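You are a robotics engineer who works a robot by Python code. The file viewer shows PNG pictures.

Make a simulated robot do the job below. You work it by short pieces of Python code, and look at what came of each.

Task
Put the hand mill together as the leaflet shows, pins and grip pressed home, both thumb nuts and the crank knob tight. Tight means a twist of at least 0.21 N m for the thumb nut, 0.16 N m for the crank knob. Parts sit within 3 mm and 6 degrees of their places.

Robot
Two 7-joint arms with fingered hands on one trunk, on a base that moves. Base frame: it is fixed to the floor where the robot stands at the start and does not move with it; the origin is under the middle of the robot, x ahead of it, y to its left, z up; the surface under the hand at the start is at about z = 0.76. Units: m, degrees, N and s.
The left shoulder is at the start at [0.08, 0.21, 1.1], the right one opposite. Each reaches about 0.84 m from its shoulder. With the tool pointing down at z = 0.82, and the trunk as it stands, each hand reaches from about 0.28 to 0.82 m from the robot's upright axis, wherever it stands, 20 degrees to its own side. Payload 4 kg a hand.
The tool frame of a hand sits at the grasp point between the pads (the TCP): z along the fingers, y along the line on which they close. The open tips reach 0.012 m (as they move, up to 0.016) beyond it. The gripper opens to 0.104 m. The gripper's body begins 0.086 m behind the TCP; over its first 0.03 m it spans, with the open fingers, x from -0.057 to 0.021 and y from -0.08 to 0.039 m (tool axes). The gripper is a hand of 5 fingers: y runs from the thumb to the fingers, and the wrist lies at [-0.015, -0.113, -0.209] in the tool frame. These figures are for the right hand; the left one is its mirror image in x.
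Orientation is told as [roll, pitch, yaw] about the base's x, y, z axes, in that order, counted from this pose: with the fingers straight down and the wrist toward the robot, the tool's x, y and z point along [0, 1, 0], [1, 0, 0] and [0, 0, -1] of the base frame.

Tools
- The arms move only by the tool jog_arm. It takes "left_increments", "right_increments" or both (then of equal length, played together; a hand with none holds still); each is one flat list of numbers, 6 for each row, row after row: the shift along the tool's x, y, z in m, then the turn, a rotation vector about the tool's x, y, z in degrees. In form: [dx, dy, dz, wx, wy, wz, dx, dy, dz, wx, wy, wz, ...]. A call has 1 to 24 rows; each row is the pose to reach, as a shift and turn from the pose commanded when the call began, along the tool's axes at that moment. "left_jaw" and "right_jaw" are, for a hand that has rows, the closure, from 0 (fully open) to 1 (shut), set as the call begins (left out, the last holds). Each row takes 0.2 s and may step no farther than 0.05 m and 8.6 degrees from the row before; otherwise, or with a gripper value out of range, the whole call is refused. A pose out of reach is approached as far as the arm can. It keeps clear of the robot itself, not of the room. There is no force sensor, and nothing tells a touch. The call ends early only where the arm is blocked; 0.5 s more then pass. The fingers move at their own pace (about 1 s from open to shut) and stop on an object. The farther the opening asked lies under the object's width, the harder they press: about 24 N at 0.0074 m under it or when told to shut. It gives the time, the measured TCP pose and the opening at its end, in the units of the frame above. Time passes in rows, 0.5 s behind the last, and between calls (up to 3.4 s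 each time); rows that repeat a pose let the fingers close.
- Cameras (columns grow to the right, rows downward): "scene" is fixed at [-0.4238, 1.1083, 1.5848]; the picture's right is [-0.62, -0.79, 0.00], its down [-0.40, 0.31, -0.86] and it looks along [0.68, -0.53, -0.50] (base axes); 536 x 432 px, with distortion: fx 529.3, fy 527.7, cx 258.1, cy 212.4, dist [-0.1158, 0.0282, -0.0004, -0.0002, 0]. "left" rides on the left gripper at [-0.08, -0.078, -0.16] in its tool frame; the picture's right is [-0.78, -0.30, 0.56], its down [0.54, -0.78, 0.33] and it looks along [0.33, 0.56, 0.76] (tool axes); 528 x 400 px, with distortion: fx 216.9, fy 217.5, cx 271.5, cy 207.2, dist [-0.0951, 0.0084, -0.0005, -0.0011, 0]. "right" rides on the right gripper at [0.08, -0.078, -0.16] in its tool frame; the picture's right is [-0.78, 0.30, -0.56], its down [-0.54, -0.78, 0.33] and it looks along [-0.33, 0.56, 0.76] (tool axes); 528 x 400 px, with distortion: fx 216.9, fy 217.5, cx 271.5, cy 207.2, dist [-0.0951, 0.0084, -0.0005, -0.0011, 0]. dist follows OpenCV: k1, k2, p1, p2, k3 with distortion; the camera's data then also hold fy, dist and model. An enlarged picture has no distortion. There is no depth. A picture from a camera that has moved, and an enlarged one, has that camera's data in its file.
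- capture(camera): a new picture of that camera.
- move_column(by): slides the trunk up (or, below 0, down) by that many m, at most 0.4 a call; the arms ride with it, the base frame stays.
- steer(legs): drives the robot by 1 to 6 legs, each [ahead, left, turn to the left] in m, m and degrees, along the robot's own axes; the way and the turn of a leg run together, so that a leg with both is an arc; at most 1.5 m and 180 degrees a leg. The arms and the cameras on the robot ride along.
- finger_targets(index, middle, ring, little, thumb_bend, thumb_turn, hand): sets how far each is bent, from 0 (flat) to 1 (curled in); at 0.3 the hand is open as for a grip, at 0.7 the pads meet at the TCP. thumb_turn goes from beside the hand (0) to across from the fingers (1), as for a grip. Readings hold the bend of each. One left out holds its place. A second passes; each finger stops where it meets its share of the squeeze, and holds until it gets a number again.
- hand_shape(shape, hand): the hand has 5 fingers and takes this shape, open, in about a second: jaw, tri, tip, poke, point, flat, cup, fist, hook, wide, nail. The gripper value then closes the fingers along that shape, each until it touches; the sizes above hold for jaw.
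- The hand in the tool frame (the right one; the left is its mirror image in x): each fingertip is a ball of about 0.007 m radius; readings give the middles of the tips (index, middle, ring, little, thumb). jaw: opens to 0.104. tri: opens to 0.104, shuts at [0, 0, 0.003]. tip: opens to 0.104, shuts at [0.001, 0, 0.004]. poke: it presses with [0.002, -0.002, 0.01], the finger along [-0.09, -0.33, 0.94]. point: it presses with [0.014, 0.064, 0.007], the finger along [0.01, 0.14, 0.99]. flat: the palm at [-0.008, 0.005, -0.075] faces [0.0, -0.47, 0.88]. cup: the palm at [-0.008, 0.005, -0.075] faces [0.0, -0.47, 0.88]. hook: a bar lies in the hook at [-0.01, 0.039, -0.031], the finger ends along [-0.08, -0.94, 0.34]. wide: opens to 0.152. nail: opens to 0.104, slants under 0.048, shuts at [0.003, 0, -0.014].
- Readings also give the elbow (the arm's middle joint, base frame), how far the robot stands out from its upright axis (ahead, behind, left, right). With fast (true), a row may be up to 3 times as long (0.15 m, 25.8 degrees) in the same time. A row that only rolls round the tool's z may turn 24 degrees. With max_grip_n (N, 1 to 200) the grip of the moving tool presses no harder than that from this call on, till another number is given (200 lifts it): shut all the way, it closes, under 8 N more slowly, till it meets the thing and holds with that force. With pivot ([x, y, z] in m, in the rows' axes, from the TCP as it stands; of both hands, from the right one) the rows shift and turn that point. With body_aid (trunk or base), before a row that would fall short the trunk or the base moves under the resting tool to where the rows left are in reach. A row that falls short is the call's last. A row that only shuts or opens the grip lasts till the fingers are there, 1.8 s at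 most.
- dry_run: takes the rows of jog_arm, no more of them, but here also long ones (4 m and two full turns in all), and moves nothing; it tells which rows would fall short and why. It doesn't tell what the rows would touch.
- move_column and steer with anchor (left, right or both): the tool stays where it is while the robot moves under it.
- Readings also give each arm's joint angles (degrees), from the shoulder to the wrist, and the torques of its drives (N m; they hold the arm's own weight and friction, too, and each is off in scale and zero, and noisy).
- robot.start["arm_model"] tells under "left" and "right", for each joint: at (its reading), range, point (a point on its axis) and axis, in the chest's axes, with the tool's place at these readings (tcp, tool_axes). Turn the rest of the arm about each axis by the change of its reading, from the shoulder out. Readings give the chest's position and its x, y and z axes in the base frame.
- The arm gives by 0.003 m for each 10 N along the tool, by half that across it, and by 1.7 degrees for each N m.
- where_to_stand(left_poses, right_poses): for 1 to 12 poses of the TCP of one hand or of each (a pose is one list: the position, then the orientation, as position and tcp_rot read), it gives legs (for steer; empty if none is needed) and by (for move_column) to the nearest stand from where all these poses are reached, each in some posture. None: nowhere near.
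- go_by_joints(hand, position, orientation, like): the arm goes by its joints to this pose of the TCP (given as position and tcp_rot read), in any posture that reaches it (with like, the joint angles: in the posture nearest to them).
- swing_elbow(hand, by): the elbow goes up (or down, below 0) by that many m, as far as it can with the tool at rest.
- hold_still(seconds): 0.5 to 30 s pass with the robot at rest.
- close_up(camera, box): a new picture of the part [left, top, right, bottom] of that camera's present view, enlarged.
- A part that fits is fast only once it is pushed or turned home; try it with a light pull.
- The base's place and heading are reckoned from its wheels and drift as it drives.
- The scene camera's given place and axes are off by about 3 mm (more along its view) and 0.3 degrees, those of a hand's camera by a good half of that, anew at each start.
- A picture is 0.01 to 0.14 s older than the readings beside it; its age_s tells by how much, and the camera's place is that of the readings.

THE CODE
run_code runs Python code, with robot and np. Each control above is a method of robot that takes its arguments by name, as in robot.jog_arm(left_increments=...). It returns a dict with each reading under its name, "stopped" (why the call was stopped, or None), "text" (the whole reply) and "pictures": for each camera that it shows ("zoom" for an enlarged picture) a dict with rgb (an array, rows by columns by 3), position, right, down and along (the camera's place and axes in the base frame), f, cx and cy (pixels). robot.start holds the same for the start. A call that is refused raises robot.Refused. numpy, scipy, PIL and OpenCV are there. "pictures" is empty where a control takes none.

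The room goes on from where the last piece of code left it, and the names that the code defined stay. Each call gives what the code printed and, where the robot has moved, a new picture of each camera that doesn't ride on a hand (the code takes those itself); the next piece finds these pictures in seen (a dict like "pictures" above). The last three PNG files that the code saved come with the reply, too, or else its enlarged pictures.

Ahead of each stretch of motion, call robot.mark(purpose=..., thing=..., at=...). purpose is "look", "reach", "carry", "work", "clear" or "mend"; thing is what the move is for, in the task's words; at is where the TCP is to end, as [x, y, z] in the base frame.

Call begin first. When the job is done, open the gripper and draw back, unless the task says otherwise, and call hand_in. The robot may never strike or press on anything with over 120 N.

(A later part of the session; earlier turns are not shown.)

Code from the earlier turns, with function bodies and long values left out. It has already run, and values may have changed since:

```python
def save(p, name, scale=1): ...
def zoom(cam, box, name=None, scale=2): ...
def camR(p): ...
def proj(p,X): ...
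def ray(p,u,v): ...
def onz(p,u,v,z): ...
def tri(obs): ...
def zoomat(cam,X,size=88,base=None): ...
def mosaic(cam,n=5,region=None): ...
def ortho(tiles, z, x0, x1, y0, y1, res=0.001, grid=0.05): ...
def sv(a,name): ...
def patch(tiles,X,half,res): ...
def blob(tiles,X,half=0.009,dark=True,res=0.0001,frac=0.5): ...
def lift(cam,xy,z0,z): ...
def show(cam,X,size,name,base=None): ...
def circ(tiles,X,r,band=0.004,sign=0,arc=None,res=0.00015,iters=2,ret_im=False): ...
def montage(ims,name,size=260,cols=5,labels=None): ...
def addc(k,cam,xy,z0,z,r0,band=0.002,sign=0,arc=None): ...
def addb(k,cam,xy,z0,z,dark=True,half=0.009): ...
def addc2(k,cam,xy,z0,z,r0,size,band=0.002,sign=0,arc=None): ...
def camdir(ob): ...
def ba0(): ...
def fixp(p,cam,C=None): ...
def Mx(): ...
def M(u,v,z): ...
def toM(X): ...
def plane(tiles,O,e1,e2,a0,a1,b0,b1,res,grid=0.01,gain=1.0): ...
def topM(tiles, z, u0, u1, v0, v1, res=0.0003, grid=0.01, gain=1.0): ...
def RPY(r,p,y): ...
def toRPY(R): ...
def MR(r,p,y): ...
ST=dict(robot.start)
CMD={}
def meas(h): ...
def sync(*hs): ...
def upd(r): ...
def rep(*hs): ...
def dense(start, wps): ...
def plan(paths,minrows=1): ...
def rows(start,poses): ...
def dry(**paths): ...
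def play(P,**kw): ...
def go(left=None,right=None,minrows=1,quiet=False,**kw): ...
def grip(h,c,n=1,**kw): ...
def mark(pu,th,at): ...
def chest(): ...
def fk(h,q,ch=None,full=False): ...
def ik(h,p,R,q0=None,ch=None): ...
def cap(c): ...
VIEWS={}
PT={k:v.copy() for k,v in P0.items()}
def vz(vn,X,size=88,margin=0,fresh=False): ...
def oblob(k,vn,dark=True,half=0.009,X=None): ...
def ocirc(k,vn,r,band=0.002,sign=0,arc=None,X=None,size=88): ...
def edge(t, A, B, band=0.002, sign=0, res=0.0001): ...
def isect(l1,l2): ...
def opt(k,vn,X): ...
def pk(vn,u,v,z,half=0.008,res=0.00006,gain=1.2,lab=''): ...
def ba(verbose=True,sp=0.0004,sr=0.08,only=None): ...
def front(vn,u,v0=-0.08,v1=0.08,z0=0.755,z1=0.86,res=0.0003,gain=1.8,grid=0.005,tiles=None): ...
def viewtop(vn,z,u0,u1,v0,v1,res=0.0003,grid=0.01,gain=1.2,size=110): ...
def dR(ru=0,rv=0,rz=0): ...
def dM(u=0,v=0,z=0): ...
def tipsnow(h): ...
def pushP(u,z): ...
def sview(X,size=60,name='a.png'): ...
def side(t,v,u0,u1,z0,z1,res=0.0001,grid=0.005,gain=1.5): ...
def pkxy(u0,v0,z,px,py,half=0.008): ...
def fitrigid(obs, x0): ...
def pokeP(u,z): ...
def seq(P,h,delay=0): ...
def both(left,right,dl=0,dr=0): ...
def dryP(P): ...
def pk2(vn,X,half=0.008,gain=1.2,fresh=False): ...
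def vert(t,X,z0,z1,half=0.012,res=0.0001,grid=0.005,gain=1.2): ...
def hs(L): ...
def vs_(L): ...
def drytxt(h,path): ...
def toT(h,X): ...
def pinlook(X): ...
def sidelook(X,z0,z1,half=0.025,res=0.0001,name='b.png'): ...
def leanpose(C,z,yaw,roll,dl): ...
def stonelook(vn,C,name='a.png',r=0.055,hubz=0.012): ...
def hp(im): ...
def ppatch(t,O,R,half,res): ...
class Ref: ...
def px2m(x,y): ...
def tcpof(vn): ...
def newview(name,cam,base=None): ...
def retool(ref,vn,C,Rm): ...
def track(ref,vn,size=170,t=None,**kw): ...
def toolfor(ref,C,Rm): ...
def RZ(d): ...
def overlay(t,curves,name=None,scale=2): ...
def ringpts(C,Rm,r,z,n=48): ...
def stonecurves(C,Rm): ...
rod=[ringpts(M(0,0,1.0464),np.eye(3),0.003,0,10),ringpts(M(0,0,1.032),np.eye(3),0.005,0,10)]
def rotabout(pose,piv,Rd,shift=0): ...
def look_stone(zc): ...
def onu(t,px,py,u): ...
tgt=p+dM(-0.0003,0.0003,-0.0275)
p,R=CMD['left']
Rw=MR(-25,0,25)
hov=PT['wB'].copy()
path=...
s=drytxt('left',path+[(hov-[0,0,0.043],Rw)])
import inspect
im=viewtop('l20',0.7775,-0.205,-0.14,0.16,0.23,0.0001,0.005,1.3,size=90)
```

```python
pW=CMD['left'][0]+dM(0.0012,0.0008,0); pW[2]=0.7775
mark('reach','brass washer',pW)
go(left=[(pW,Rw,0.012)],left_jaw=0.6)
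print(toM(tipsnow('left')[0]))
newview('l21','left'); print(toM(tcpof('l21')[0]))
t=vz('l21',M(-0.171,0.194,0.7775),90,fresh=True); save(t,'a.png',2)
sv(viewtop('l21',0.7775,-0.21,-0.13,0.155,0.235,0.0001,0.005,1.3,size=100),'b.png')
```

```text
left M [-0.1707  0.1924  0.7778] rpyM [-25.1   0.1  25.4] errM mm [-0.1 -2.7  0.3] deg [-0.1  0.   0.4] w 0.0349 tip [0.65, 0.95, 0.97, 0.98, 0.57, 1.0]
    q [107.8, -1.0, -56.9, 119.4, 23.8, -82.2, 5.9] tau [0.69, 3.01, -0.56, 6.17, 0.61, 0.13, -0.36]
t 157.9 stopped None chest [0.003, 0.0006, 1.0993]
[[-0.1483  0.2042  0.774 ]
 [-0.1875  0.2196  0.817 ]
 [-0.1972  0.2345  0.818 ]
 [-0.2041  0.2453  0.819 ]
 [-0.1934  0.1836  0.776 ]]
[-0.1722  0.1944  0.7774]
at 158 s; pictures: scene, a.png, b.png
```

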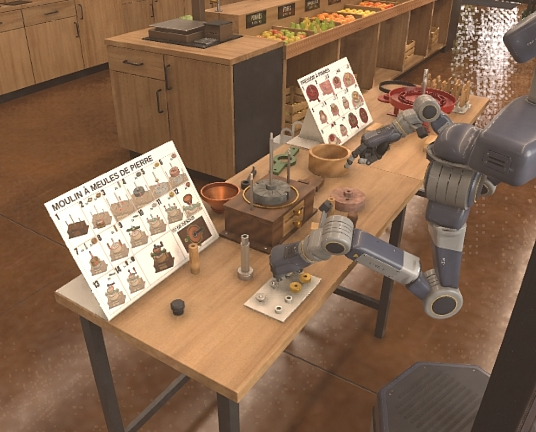

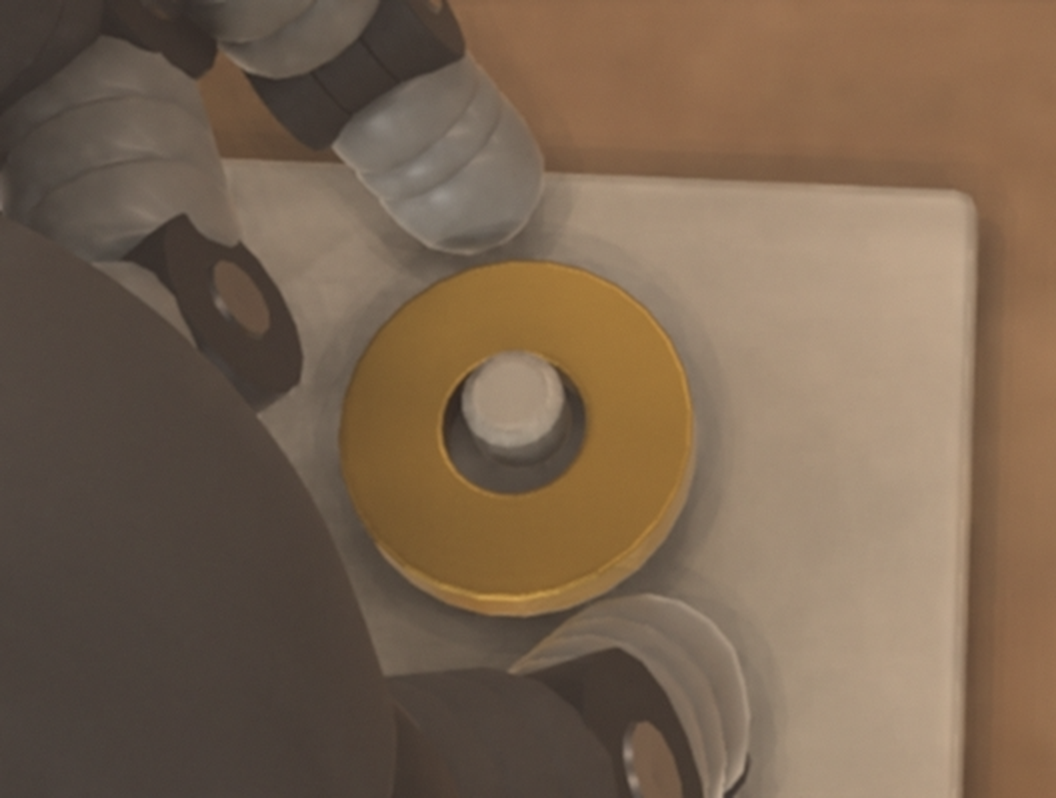

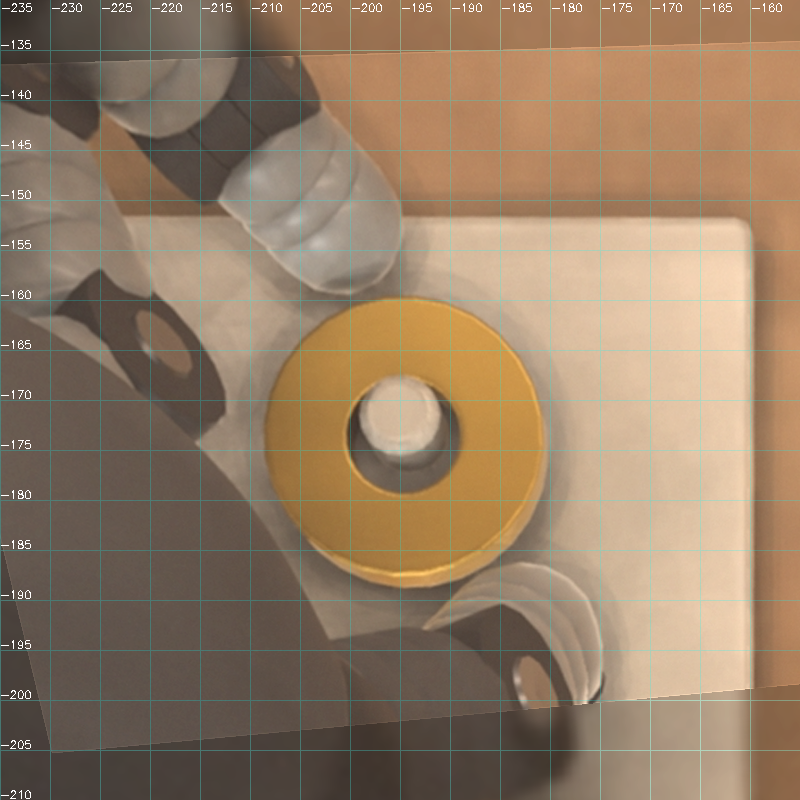

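```python
pW2=CMD['left'][0]+dM(-0.0005,0.0025,0.0003)
go(left=[(pW2,Rw,0.004)],minrows=1)
grip('left',1.0,max_grip_n=6)
newview('l22','left'); print(toM(tcpof('l22')[0]))
im1=viewtop('l22',0.7775,-0.205,-0.14,0.165,0.225,0.0001,0.005,1.3,size=100)
sv(im1,'a.png')
```

```text
left M [-0.1731  0.1975  0.7779] rpyM [-25.2   0.1  25.1] errM mm [-1.9 -0.1  0.1] deg [-0.2  0.   0.2] w 0.0412 tip [0.53, 0.93, 0.95, 0.96, 0.54, 1.0]
    q [107.8, -0.3, -56.5, 119.0, 24.6, -82.3, 5.9] tau [0.22, 3.17, -0.65, 6.11, 0.56, 0.28, -0.22]
t 159.3 stopped None chest [0.0026, 0.0003, 1.0994]
left M [-0.1722  0.1984  0.7795] rpyM [-25.1   0.1  25.2] errM mm [-1.   0.8  1.7] deg [-0.1  0.   0.2] w 0.0205 tip [0.63, 0.94, 0.96, 0.97, 0.6, 1.0]
    q [107.8, 0.0, -56.5, 118.9, 24.7, -82.2, 6.0] tau [1.02, 2.26, -0.42, 5.58, 0.44, 0.39, -0.35]
t 160.4 stopped None chest [0.0026, 0.0002, 1.0993]
    tips [[0.0001, 0.0153, 0.0032], [0.0088, -0.0034, -0.0478], [0.0244, -0.0073, -0.0563], [0.0359, -0.0076, -0.0626], [-0.0007, -0.0205, 0.003]]
[-0.172   0.1969  0.7774]
at 160 s; pictures: scene, a.png
```

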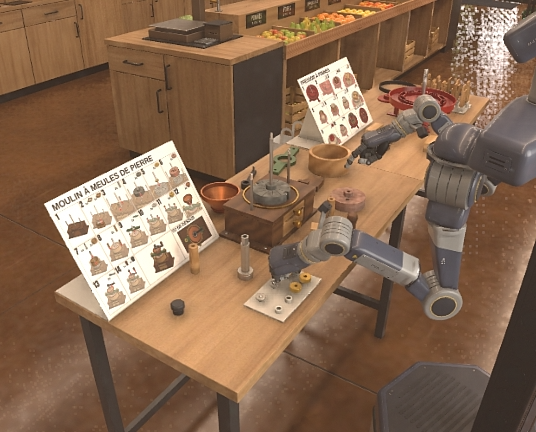

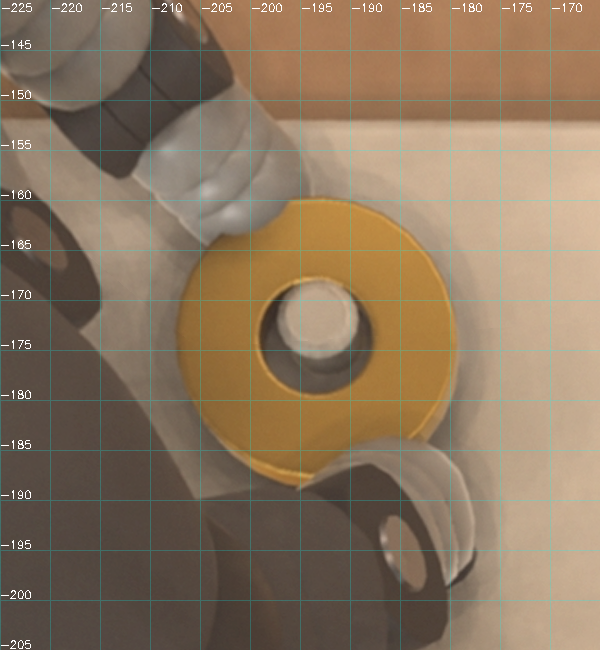

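```python
p1=CMD['left'][0]+[0,0,0.03]
mark('carry','brass washer',M(0,0,0.898))
go(left=[(CMD['left'][0]+[0,0,0.008],Rw,0.004),(p1,Rw,0.012)])
newview('l23','left'); T=tcpof('l23'); print(toM(T[0]))
t=vz('l23',T[0],70,fresh=True); save(t,'a.png',2)
sview(T[0],40,'b.png'); print(ST['left_fingertips'])
```

```text
left M [-0.172   0.1975  0.8087] rpyM [-25.1   0.1  25.2] errM mm [-0.8 -0.1  0.9] deg [-0.1  0.   0.2] w 0.0206 tip [0.62, 0.97, 0.99, 1.0, 0.6, 1.0]
    q [97.2, 5.7, -48.1, 122.0, 26.5, -86.8, 12.7] tau [1.1, 4.34, 0.17, 5.33, 0.62, 0.53, -0.34]
t 161.6 stopped None chest [0.0026, 0.0005, 1.0993]
[-0.1716  0.1971  0.8062]
[[-0.0014, 0.0162, 0.004], [0.0092, -0.0044, -0.0528], [0.0253, -0.0055, -0.0615], [0.0357, -0.0068, -0.0664], [-0.0007, -0.0205, 0.003]]
at 162 s; pictures: scene, a.png, b.png
```

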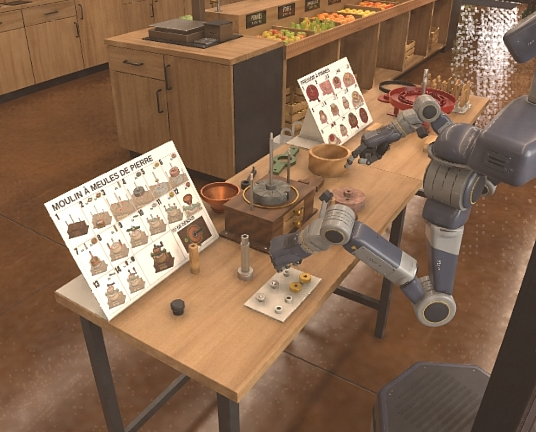

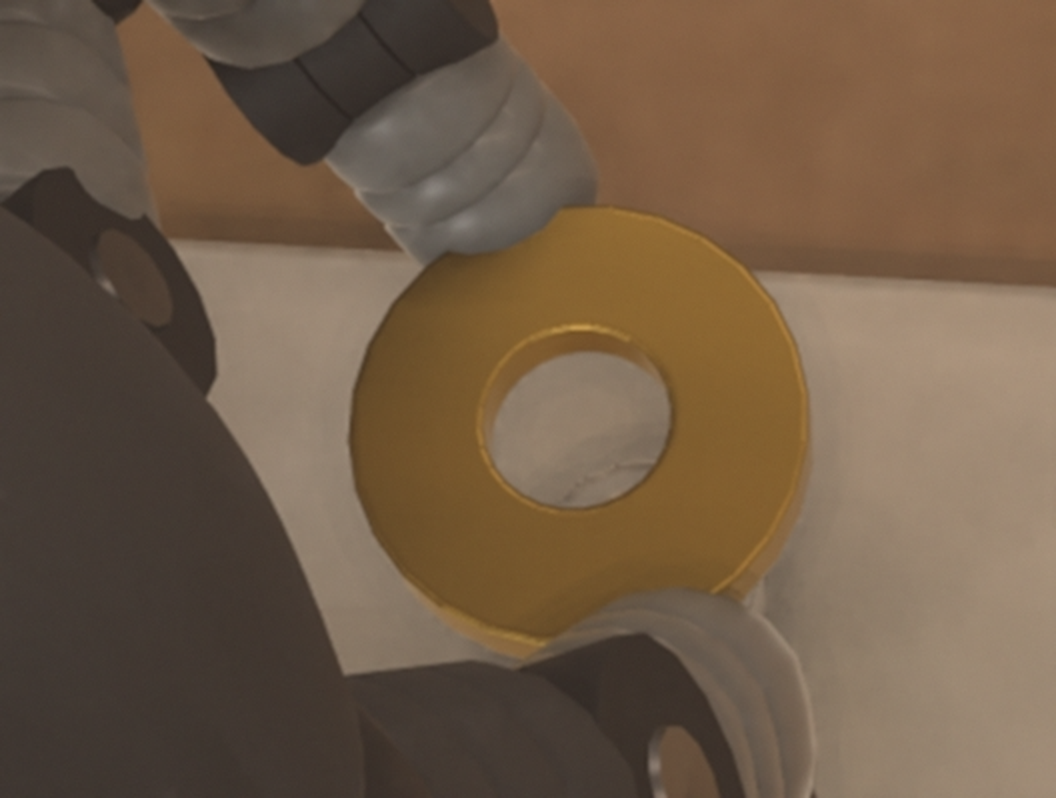

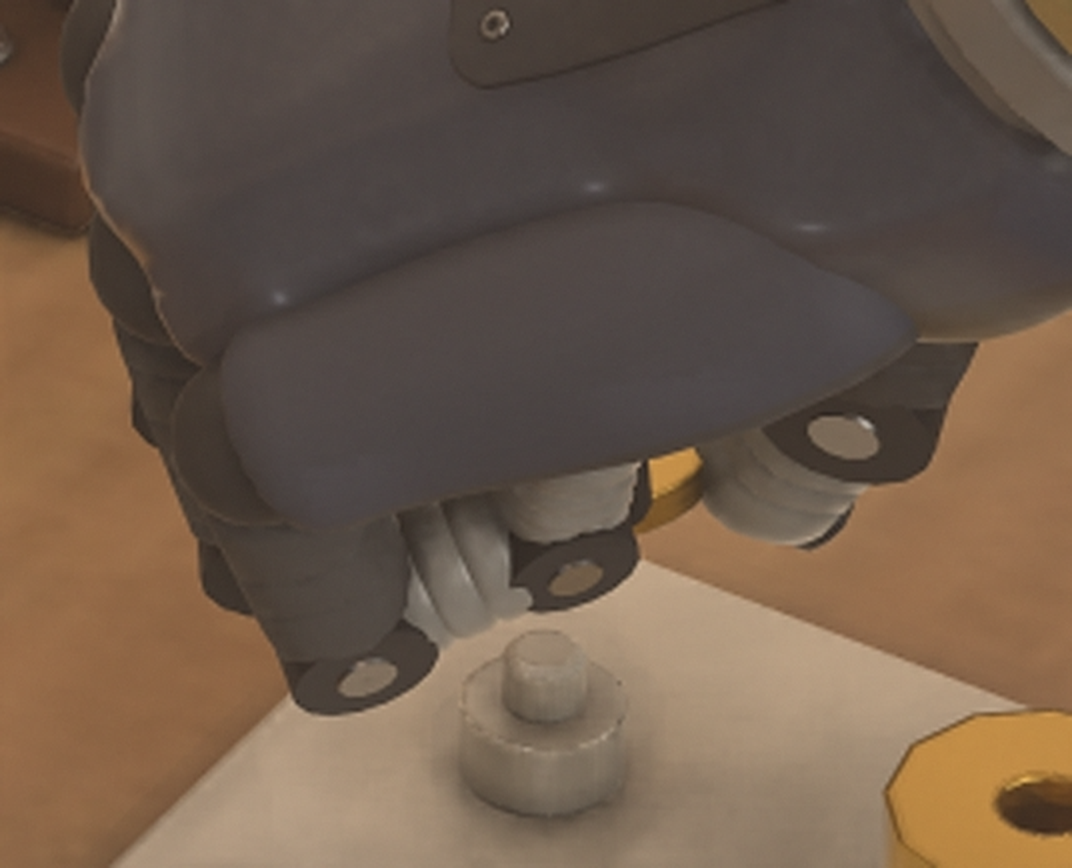

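```python
t=VIEWS['l23']['tiles'][-1]
T=tcpof('l23')
z=T[0][2]+0.0001
X0=onz(t,*(np.array([578,418])/2),z) 
print(toM(X0))
Xo,do,_,fr,im=circ([t],X0,0.0138,0.002,ret_im=True,res=0.00006); print(toM(Xo),do,fr)
Xh,dh,_,fr,im2=circ([t],X0,0.0058,0.001,ret_im=True,res=0.00003); print(toM(Xh),dh,fr)
sv(hs([im,im2]),'a.png')
wT=T[1].T@(Xh-T[0]); print('tool',wT)
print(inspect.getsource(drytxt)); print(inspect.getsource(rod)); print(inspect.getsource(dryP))
```

```text
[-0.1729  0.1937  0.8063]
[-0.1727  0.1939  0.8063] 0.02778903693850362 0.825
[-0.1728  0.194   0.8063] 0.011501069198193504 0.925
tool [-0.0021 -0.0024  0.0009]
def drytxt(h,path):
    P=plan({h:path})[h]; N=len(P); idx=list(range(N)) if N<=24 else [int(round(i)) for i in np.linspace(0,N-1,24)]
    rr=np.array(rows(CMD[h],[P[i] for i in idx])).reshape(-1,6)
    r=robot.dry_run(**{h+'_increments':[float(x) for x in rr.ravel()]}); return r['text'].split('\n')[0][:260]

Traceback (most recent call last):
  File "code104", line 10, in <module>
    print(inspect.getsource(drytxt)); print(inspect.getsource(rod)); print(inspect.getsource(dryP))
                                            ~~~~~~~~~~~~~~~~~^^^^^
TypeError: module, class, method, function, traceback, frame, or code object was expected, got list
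at 162 s; pictures: a.png
```

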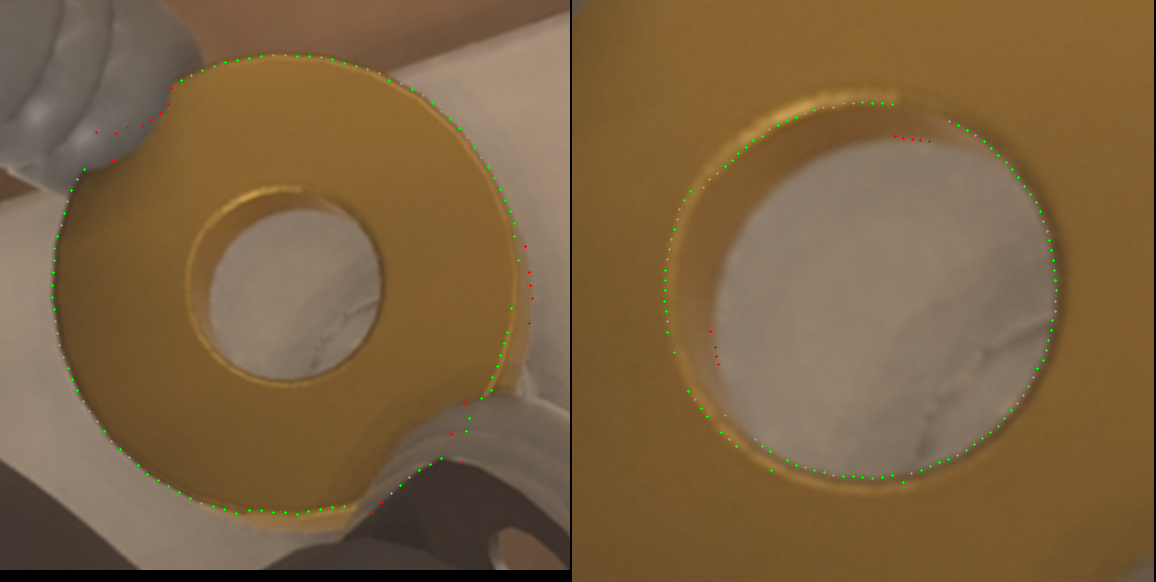

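```python
print(rod)
R30=MR(-25,0,30)
def tcp_for(Xhole,R,off): return np.array(Xhole)-R@off
pA=tcp_for(M(0,0,1.058),R30,wT); pB=tcp_for(M(0,0,0.899),R30,wT)
path=[(M(-0.165,0.185,0.88),Rw,0.04,0.04),(M(-0.055,0.05,1.062),R30,0.04,0.03),(pA,R30,0.02)]
print(drytxt('left',path))
print(drytxt('left',path+[(pB,R30,0.03,0.0)]))
print(toM(pA))
```

```text
[array([[0.6091, 0.2643, 1.0464],
       [0.6085, 0.2661, 1.0464],
       [0.607 , 0.2671, 1.0464],
       [0.6052, 0.2671, 1.0464],
       [0.6037, 0.2661, 1.0464],
       [0.6031, 0.2643, 1.0464],
       [0.6037, 0.2625, 1.0464],
       [0.6052, 0.2614, 1.0464],
       [0.607 , 0.2614, 1.0464],
       [0.6085, 0.2625, 1.0464]]), array([[0.6111, 0.2643, 1.032 ],
       [0.6102, 0.2672, 1.032 ],
       [0.6077, 0.269 , 1.032 ],
       [0.6046, 0.269 , 1.032 ],
       [0.6021, 0.2672, 1.032 ],
       [0.6011, 0.2643, 1.032 ],
       [0.6021, 0.2614, 1.032 ],
       [0.6046, 0.2595, 1.032 ],
       [0.6077, 0.2595, 1.032 ],
       [0.6102, 0.2614, 1.032 ]])]
every row is in reach
every row is in reach
[0.0009 0.0031 1.0579]
at 162 s; pictures: scene
```

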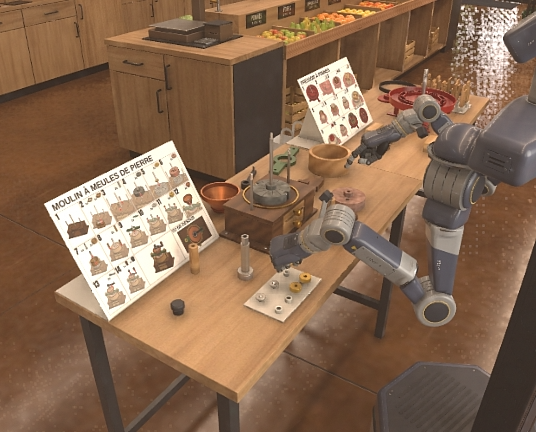

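```python
go(left=path)
newview('l24','left'); T=tcpof('l24'); print(toM(T[0]))
Xh=T[0]+T[1]@wT; print('hole',toM(Xh))
t=vz('l24',Xh,70,fresh=True); overlay(t,rod+[ringpts(Xh,np.eye(3),0.00575,0,24),ringpts(Xh,np.eye(3),0.0139,0,36)],'a.png')
sidelook(M(0,0,1.045),1.02,1.08,0.025)
```

```text
left M [0.0016 0.002  1.0581] rpyM [-25.1   0.1  30.2] errM mm [ 0.7 -1.1  0.2] deg [-0.1  0.   0.2] w 0.0196 tip [0.62, 0.98, 0.99, 1.0, 0.6, 1.0]
    q [44.4, 87.9, -56.2, 88.8, 48.6, -97.6, 85.8] tau [1.53, 13.36, 4.07, 1.37, -0.66, 0.36, -0.28]
t 164.7 stopped None chest [0.0031, 0.0011, 1.0984]
[0.0025 0.0029 1.0567]
hole [ 0.0015 -0.0002  1.0568]
at 165 s; pictures: scene, a.png, b.png
```

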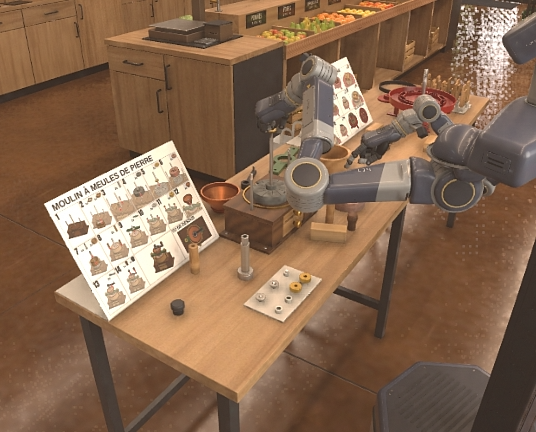

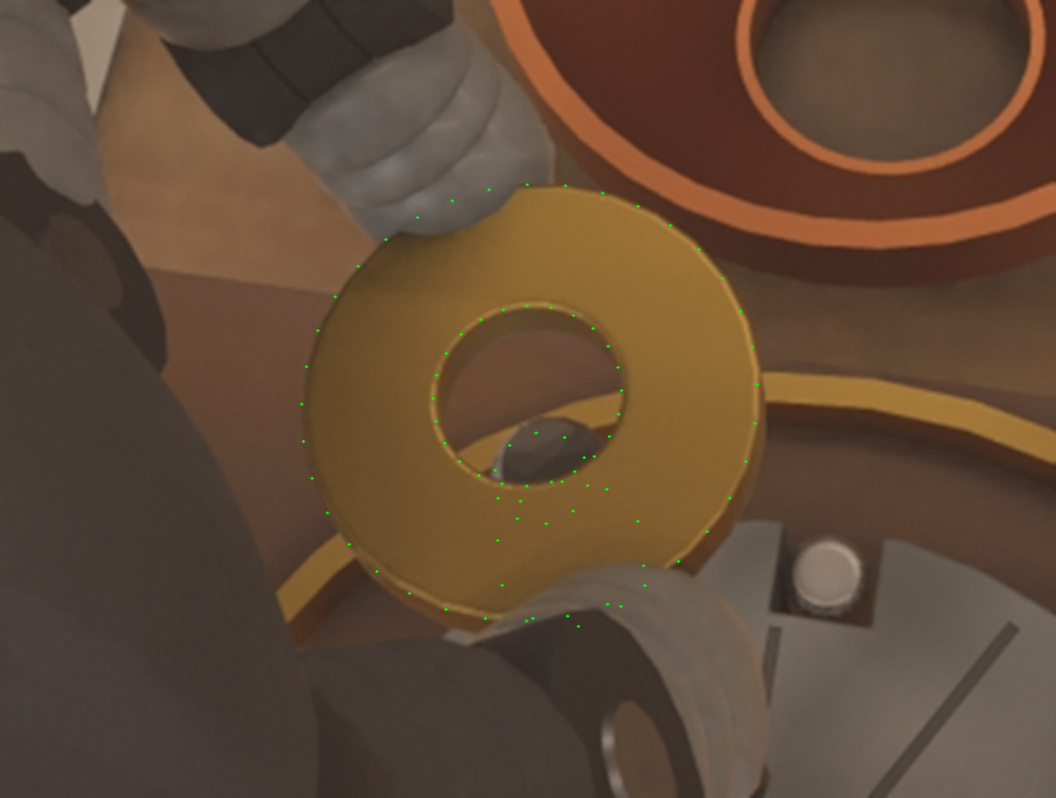

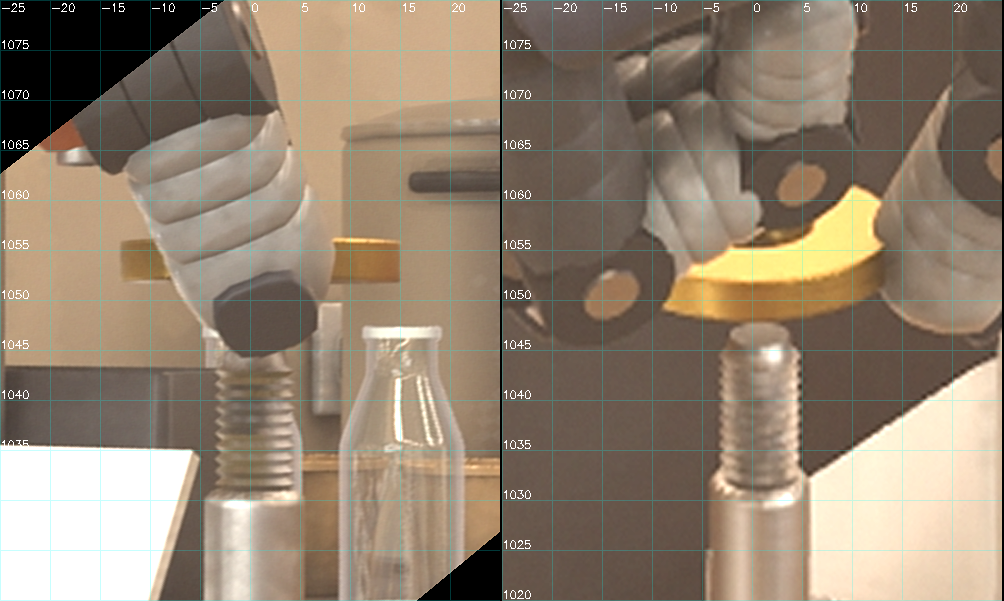

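```python
p=CMD['left'][0]+dM(-0.0004,0.0006,0)
p1=p.copy(); p1[2]=1.048; p2=p.copy(); p2[2]=1.018
go(left=[(p1,R30,0.004,0.003),(p2,R30,0.004)])
newview('l25','left'); T=tcpof('l25'); print(toM(T[0]))
Xh=T[0]+T[1]@wT; print('hole',toM(Xh))
t=vz('l25',Xh,70,fresh=True); overlay(t,rod+[ringpts(Xh,np.eye(3),0.00575,0,24),ringpts(Xh,np.eye(3),0.0139,0,36)],'a.png')
sidelook(M(0,0,1.025),1.0,1.06,0.025)
```

```text
left M [0.0012 0.0028 1.0185] rpyM [-25.1   0.1  30. ] errM mm [ 0.7 -1.   0.5] deg [-0.1  0.   0.1] w 0.0197 tip [0.62, 0.98, 0.99, 1.0, 0.6, 1.0]
    q [46.5, 82.5, -59.9, 92.5, 45.2, -94.3, 87.6] tau [1.28, 13.96, 3.98, 1.7, -0.58, 0.0, -0.38]
t 167.1 stopped None chest [0.0028, 0.0004, 1.0995]
[-0.      0.0028  1.017 ]
hole [-0.001  -0.0003  1.0171]
at 167 s; pictures: scene, a.png, b.png
```

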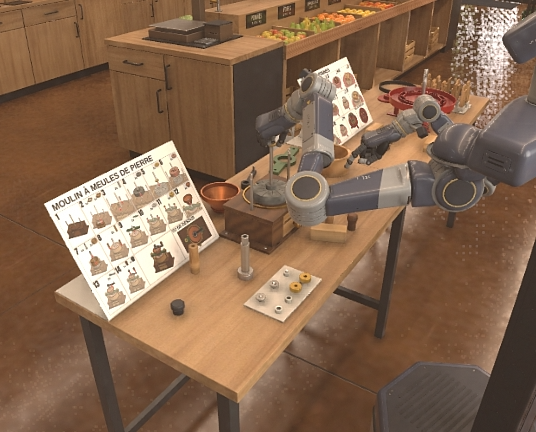

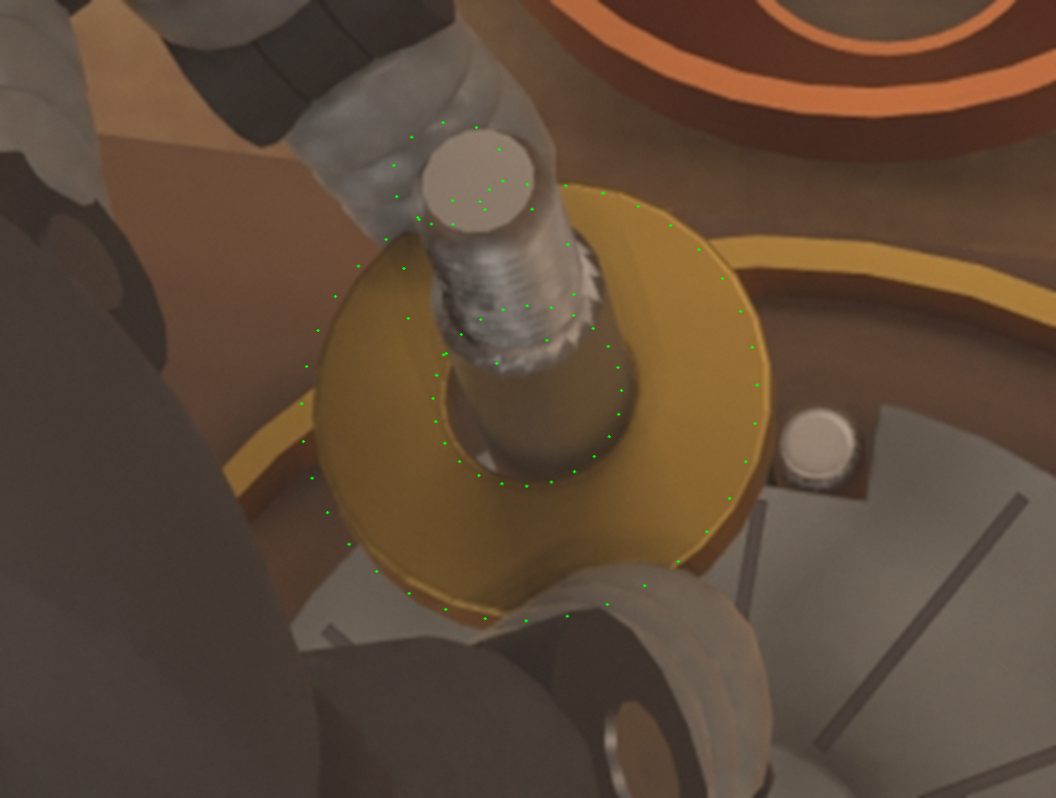

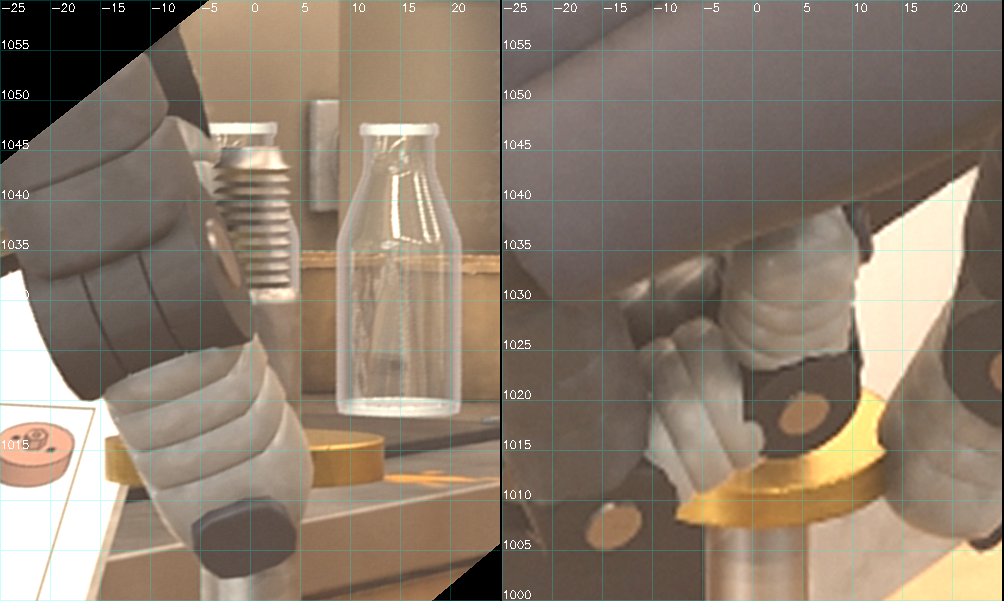

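```python
p=CMD['left'][0]+dM(0.0003,-0.0007,0)
p1=p.copy(); p1[2]=1.008; p2=p.copy(); p2[2]=0.912; p3=p.copy(); p3[2]=0.9015
go(left=[(p1,R30,0.008,0.003),(p2,R30,0.014,0.003),(p3,R30,0.004)])
newview('l26','left'); T=tcpof('l26'); print(toM(T[0]))
Xh=T[0]+T[1]@wT; print('hole',toM(Xh))
t=vz('l26',Xh,100,fresh=True); overlay(t,[ringpts(Xh,np.eye(3),0.00575,0,24),ringpts(Xh,np.eye(3),0.0139,0,36)],'a.png')
sidelook(M(0,0,0.90),0.87,0.93,0.025)
```

```text
left M [0.0007 0.0031 0.9003] rpyM [-25.2   0.1  30.1] errM mm [-0.1  0.1 -1.2] deg [-0.2 -0.   0.1] w 0.0197 tip [0.62, 0.98, 0.99, 1.0, 0.6, 1.0]
    q [50.8, 67.5, -71.8, 95.8, 32.4, -83.1, 91.1] tau [1.48, 11.98, 3.86, 3.07, -0.53, 0.08, -0.41]
t 169.6 stopped None chest [0.0039, 0.0007, 1.1025]
[-0.0004  0.0024  0.8984]
hole [-0.0013 -0.0007  0.8985]
at 170 s; pictures: scene, a.png, b.png
```

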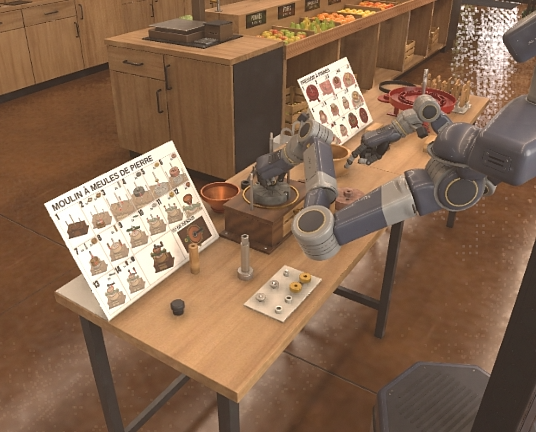

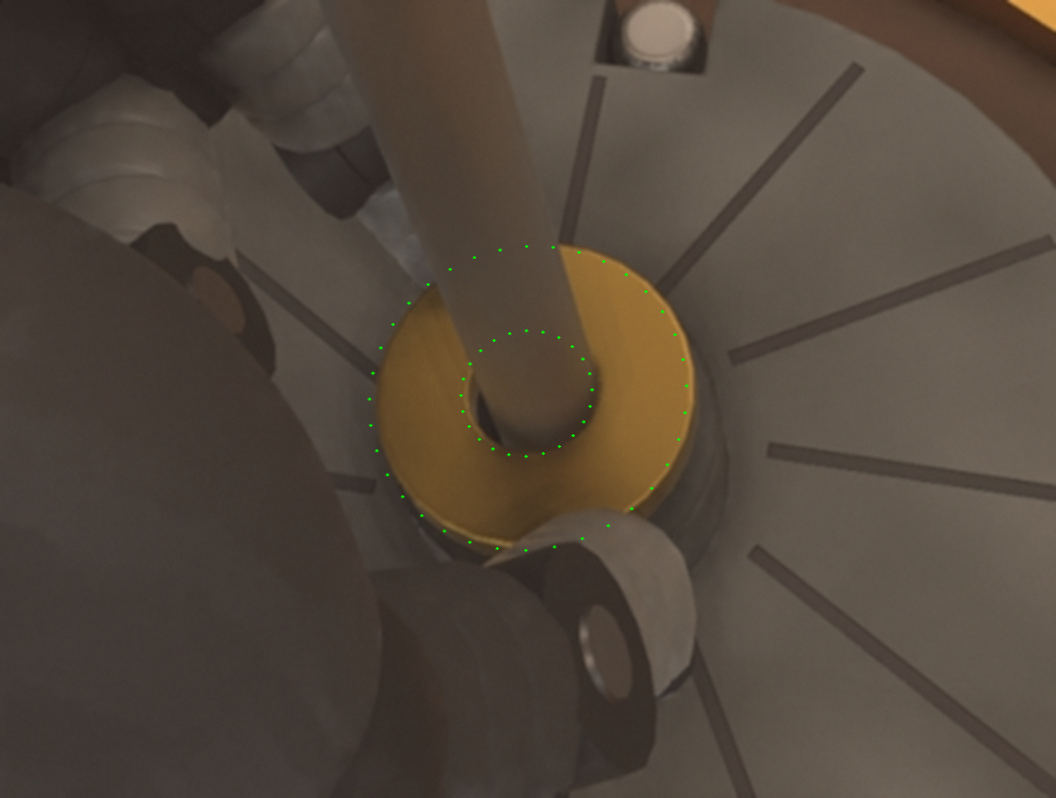

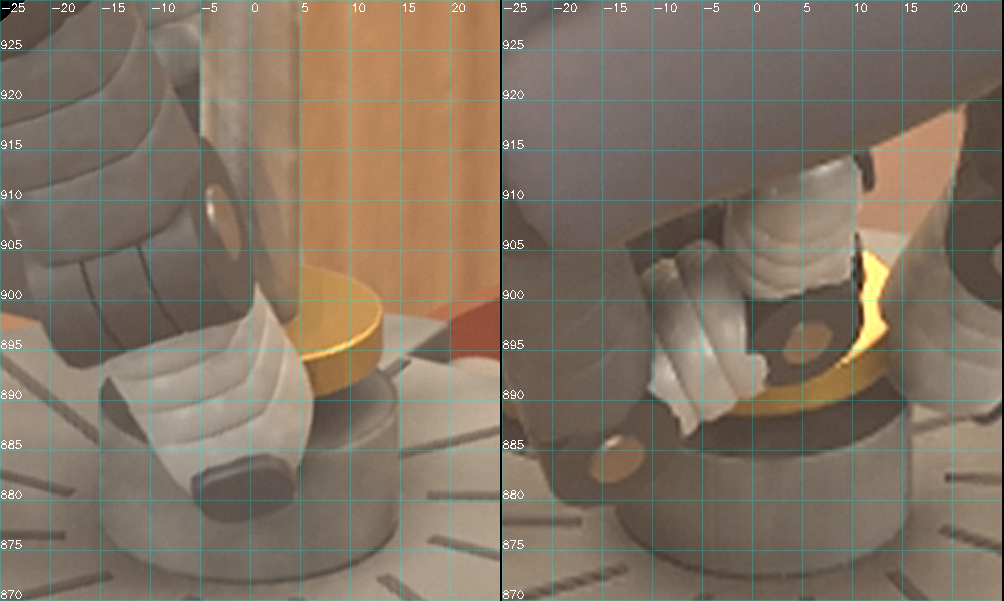

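```python
pLp=M(-0.17,0.21,0.93); RLp=MR(0,-12,-30)
mark('clear','brass washer',pLp)
grip('left',0.5,max_grip_n=200)
p=CMD['left'][0]
pathL=[(p+[0,0,0.095]+dM(-0.004,0.007,0),R30,0.035,0.02),(M(-0.07,0.09,1.01),MR(-20,0,20),0.04,0.04),(pLp,RLp,0.04)]
print(drytxt('left',pathL))
sidelook(M(0,0,0.90),0.87,0.93,0.025)
```

```text
left M [0.0005 0.0032 0.9006] rpyM [-25.1   0.1  30. ] errM mm [-0.3  0.2 -0.9] deg [-0.1  0.   0.1] w 0.0525 tip [0.5, 0.93, 0.95, 0.96, 0.49, 1.0]
    q [50.8, 67.6, -71.8, 95.8, 32.5, -83.1, 91.0] tau [0.84, 12.45, 3.63, 2.69, -0.56, 0.23, -0.26]
t 171.1 stopped None chest [0.0037, 0.0007, 1.1025]
    tips [[0.0001, 0.0327, 0.0034], [0.0086, -0.0041, -0.0472], [0.0247, -0.0071, -0.0554], [0.0359, -0.0091, -0.0624], [0.0, -0.0343, 0.003]]
every row is in reach
at 171 s; pictures: scene, b.png
```

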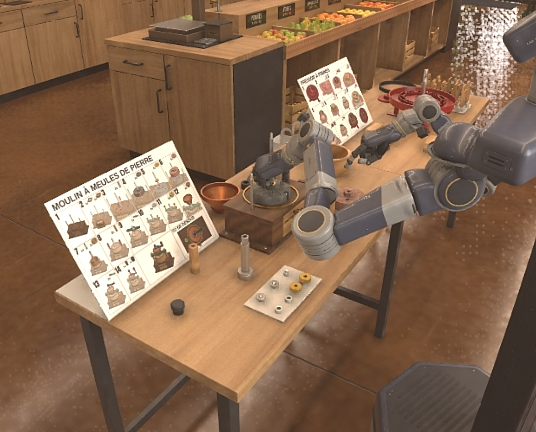

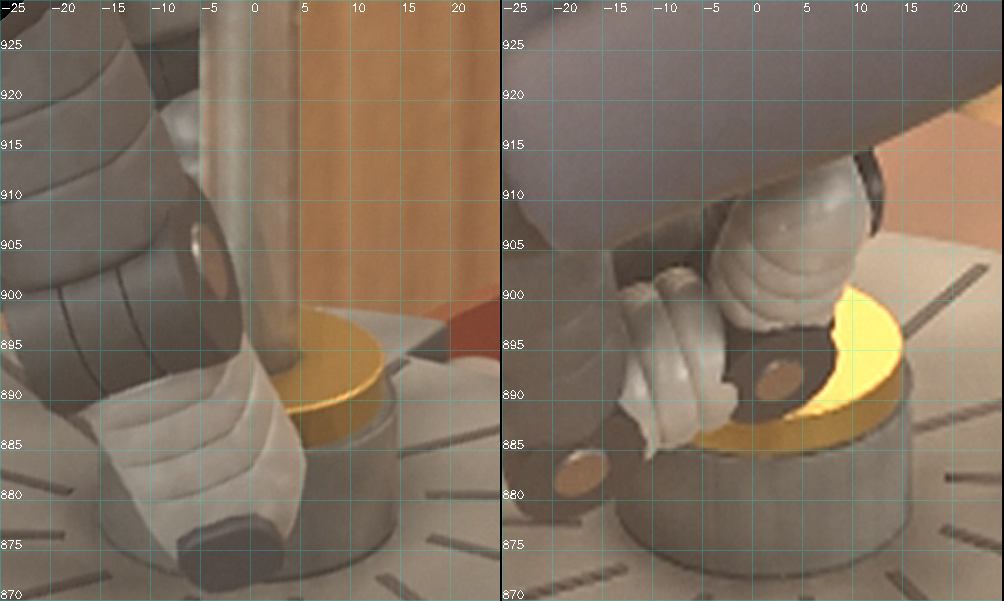

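```python
newview('r30','right'); save(VIEWS['r30']['fix'],'a.png',2)
sv(viewtop('r30',0.7895,-0.24,0.06,-0.40,-0.06,0.0004,0.02,1.3,size=110),'b.png')
print([k for k in VIEWS])
```

```text
['l0', 'r0', 's', 'l1', 'r1', 'l2', 'r2', 'l3', 'r3', 'l4', 'r4', 'l5', 'r5', 'r6', 'l7', 'r7', 'l8', 'r8', 'l9', 'r9', 'r10', 'l11', 'l12', 'l13', 'r13', 'lx', 'rx', 'l14', 'l15', 'l16', 'l17', 'r17', 'l18', 'r18', 'l19', 'l20', 'l21', 'l22', 'l23', 'l24', 'l25', 'l26', 'r30']
at 171 s; pictures: a.png, b.png
```

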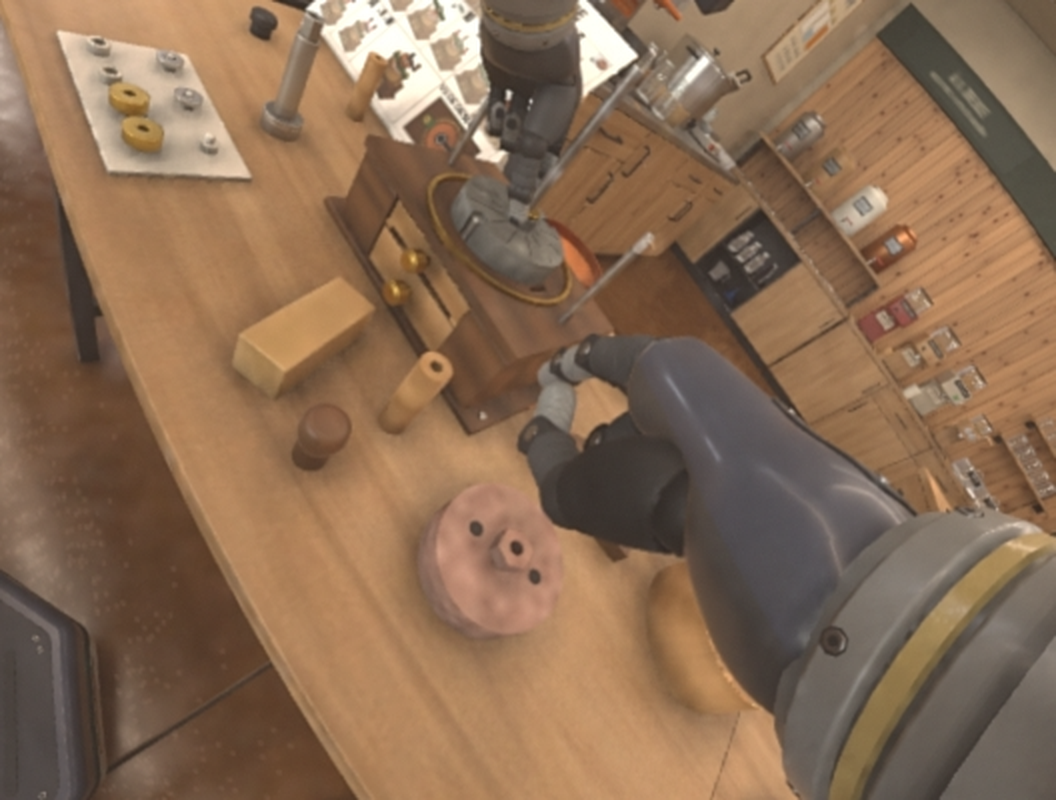

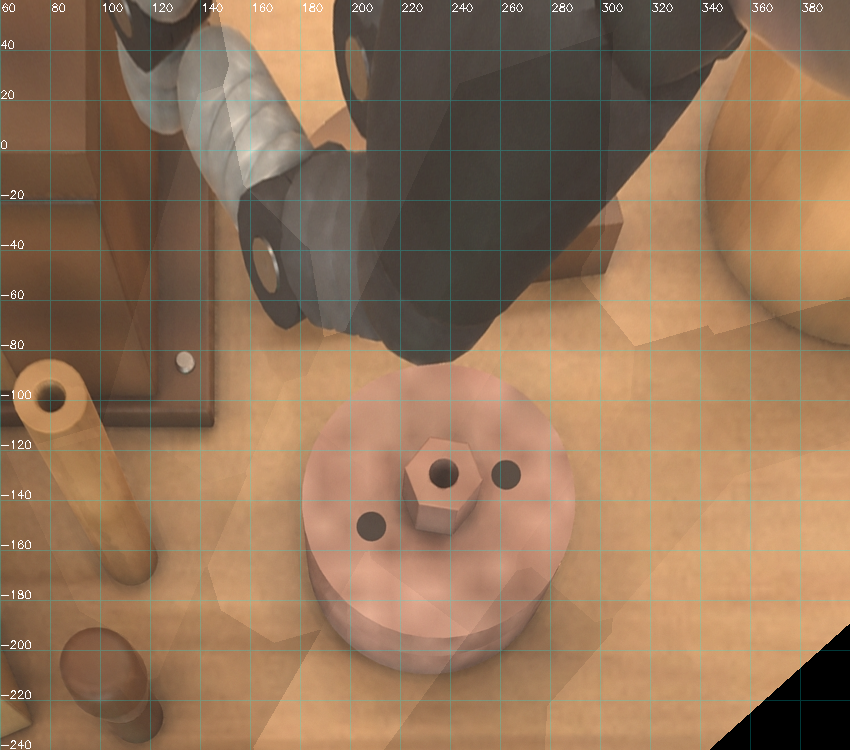

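```python
mark('reach','runner stone',M(-0.14,-0.235,0.785))
r=robot.hand_shape(shape='wide',hand='right'); upd(r); print(ST['right_fingertips'])
Rr=MR(27,0,-9); Rp=MR(27,0,-30)
hov=M(-0.14,-0.235,0.85)
print(drytxt('right',[(hov,Rr)]))
print(drytxt('right',[(hov,Rr),(M(-0.14,-0.235,0.783),Rr,0.04,0),(M(-0.14,-0.235,0.9),Rr),(M(-0.04,-0.07,1.085),Rp),(M(0,0,1.085),Rp,0.04,0),(M(0,0,0.905),Rp)]))
```

```text
[[0.0057, 0.0816, -0.0157], [-0.0103, 0.0756, -0.01], [-0.0298, 0.073, -0.0118], [-0.0469, 0.0676, -0.0271], [0.0022, -0.0808, -0.0112]]
every row is in reach
right hand would fall short: row 20, 21, 22, 23, 24 (row 20: the arm would meet the other arm; short by 0.026 m and 0.0 degrees; the last pose is in reach with the trunk moved by -0.05 m; with body_aid the robot looks for a place from which the rows are in rea
at 172 s; pictures: scene
```

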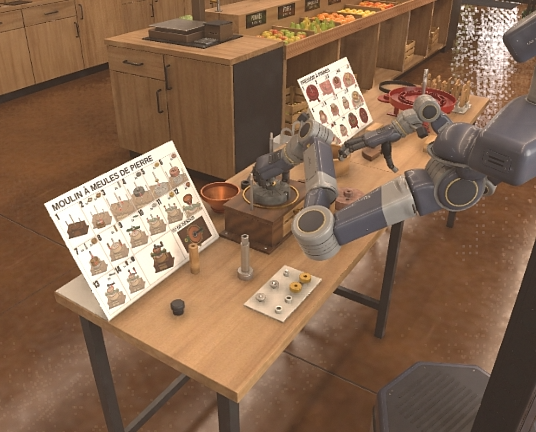

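```python
r=play(both(pathL,[(hov,Rr,0.03)],0,4),right_jaw=0.16); rep(); print(ST['right_fingertips'])
print(drytxt('right',[(M(-0.14,-0.235,0.783),Rr,0.04,0),(M(-0.14,-0.235,0.9),Rr),(M(-0.04,-0.07,1.085),Rp),(M(0,0,1.085),Rp,0.04,0),(M(0,0,0.905),Rp)]))
newview('r31','right'); newview('l31','left')
save(VIEWS['l31']['fix'],'a.png',2)
sv(viewtop('r31',0.7895,-0.22,-0.02,-0.33,-0.14,0.0002,0.01,1.3,size=110),'b.png')
print(toM(tcpof('r31')[0]))
```

```text
left M [-0.1712  0.2088  0.9299] rpyM [ -0.1 -12.2 -29.8] errM mm [-1.2 -1.2 -0.1] deg [-0.2 -0.1  0.1] w 0.0522 tip [0.5, 0.93, 0.95, 0.96, 0.49, 1.0]
    q [100.9, 48.4, -51.9, 116.3, 75.0, -88.7, -17.3] tau [0.86, 9.72, 2.07, 2.69, 0.45, 0.57, -0.2]
right M [-0.1407 -0.2334  0.8496] rpyM [27.   0.1 -9. ] errM mm [-0.7  1.6 -0.4] deg [ 0.   0.1 -0. ] w 0.1276 wide [0.24, 0.24, 0.22, 0.14, 0.0, 1.0]
    q [14.2, 38.8, -37.4, 92.4, 33.3, -77.7, 32.1] tau [-1.6, 8.5, 3.97, 6.12, 0.33, 0.76, -0.18]
t 176.0 stopped None chest [0.0025, 0.0017, 1.0996]
[[0.0063, 0.0701, -0.0036], [-0.0111, 0.0709, -0.0035], [-0.0277, 0.0716, -0.0074], [-0.0427, 0.0675, -0.0278], [0.0003, -0.0712, -0.0053]]
every row is in reach
[-0.1404 -0.2339  0.8491]
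at 176 s; pictures: scene, a.png, b.png
```

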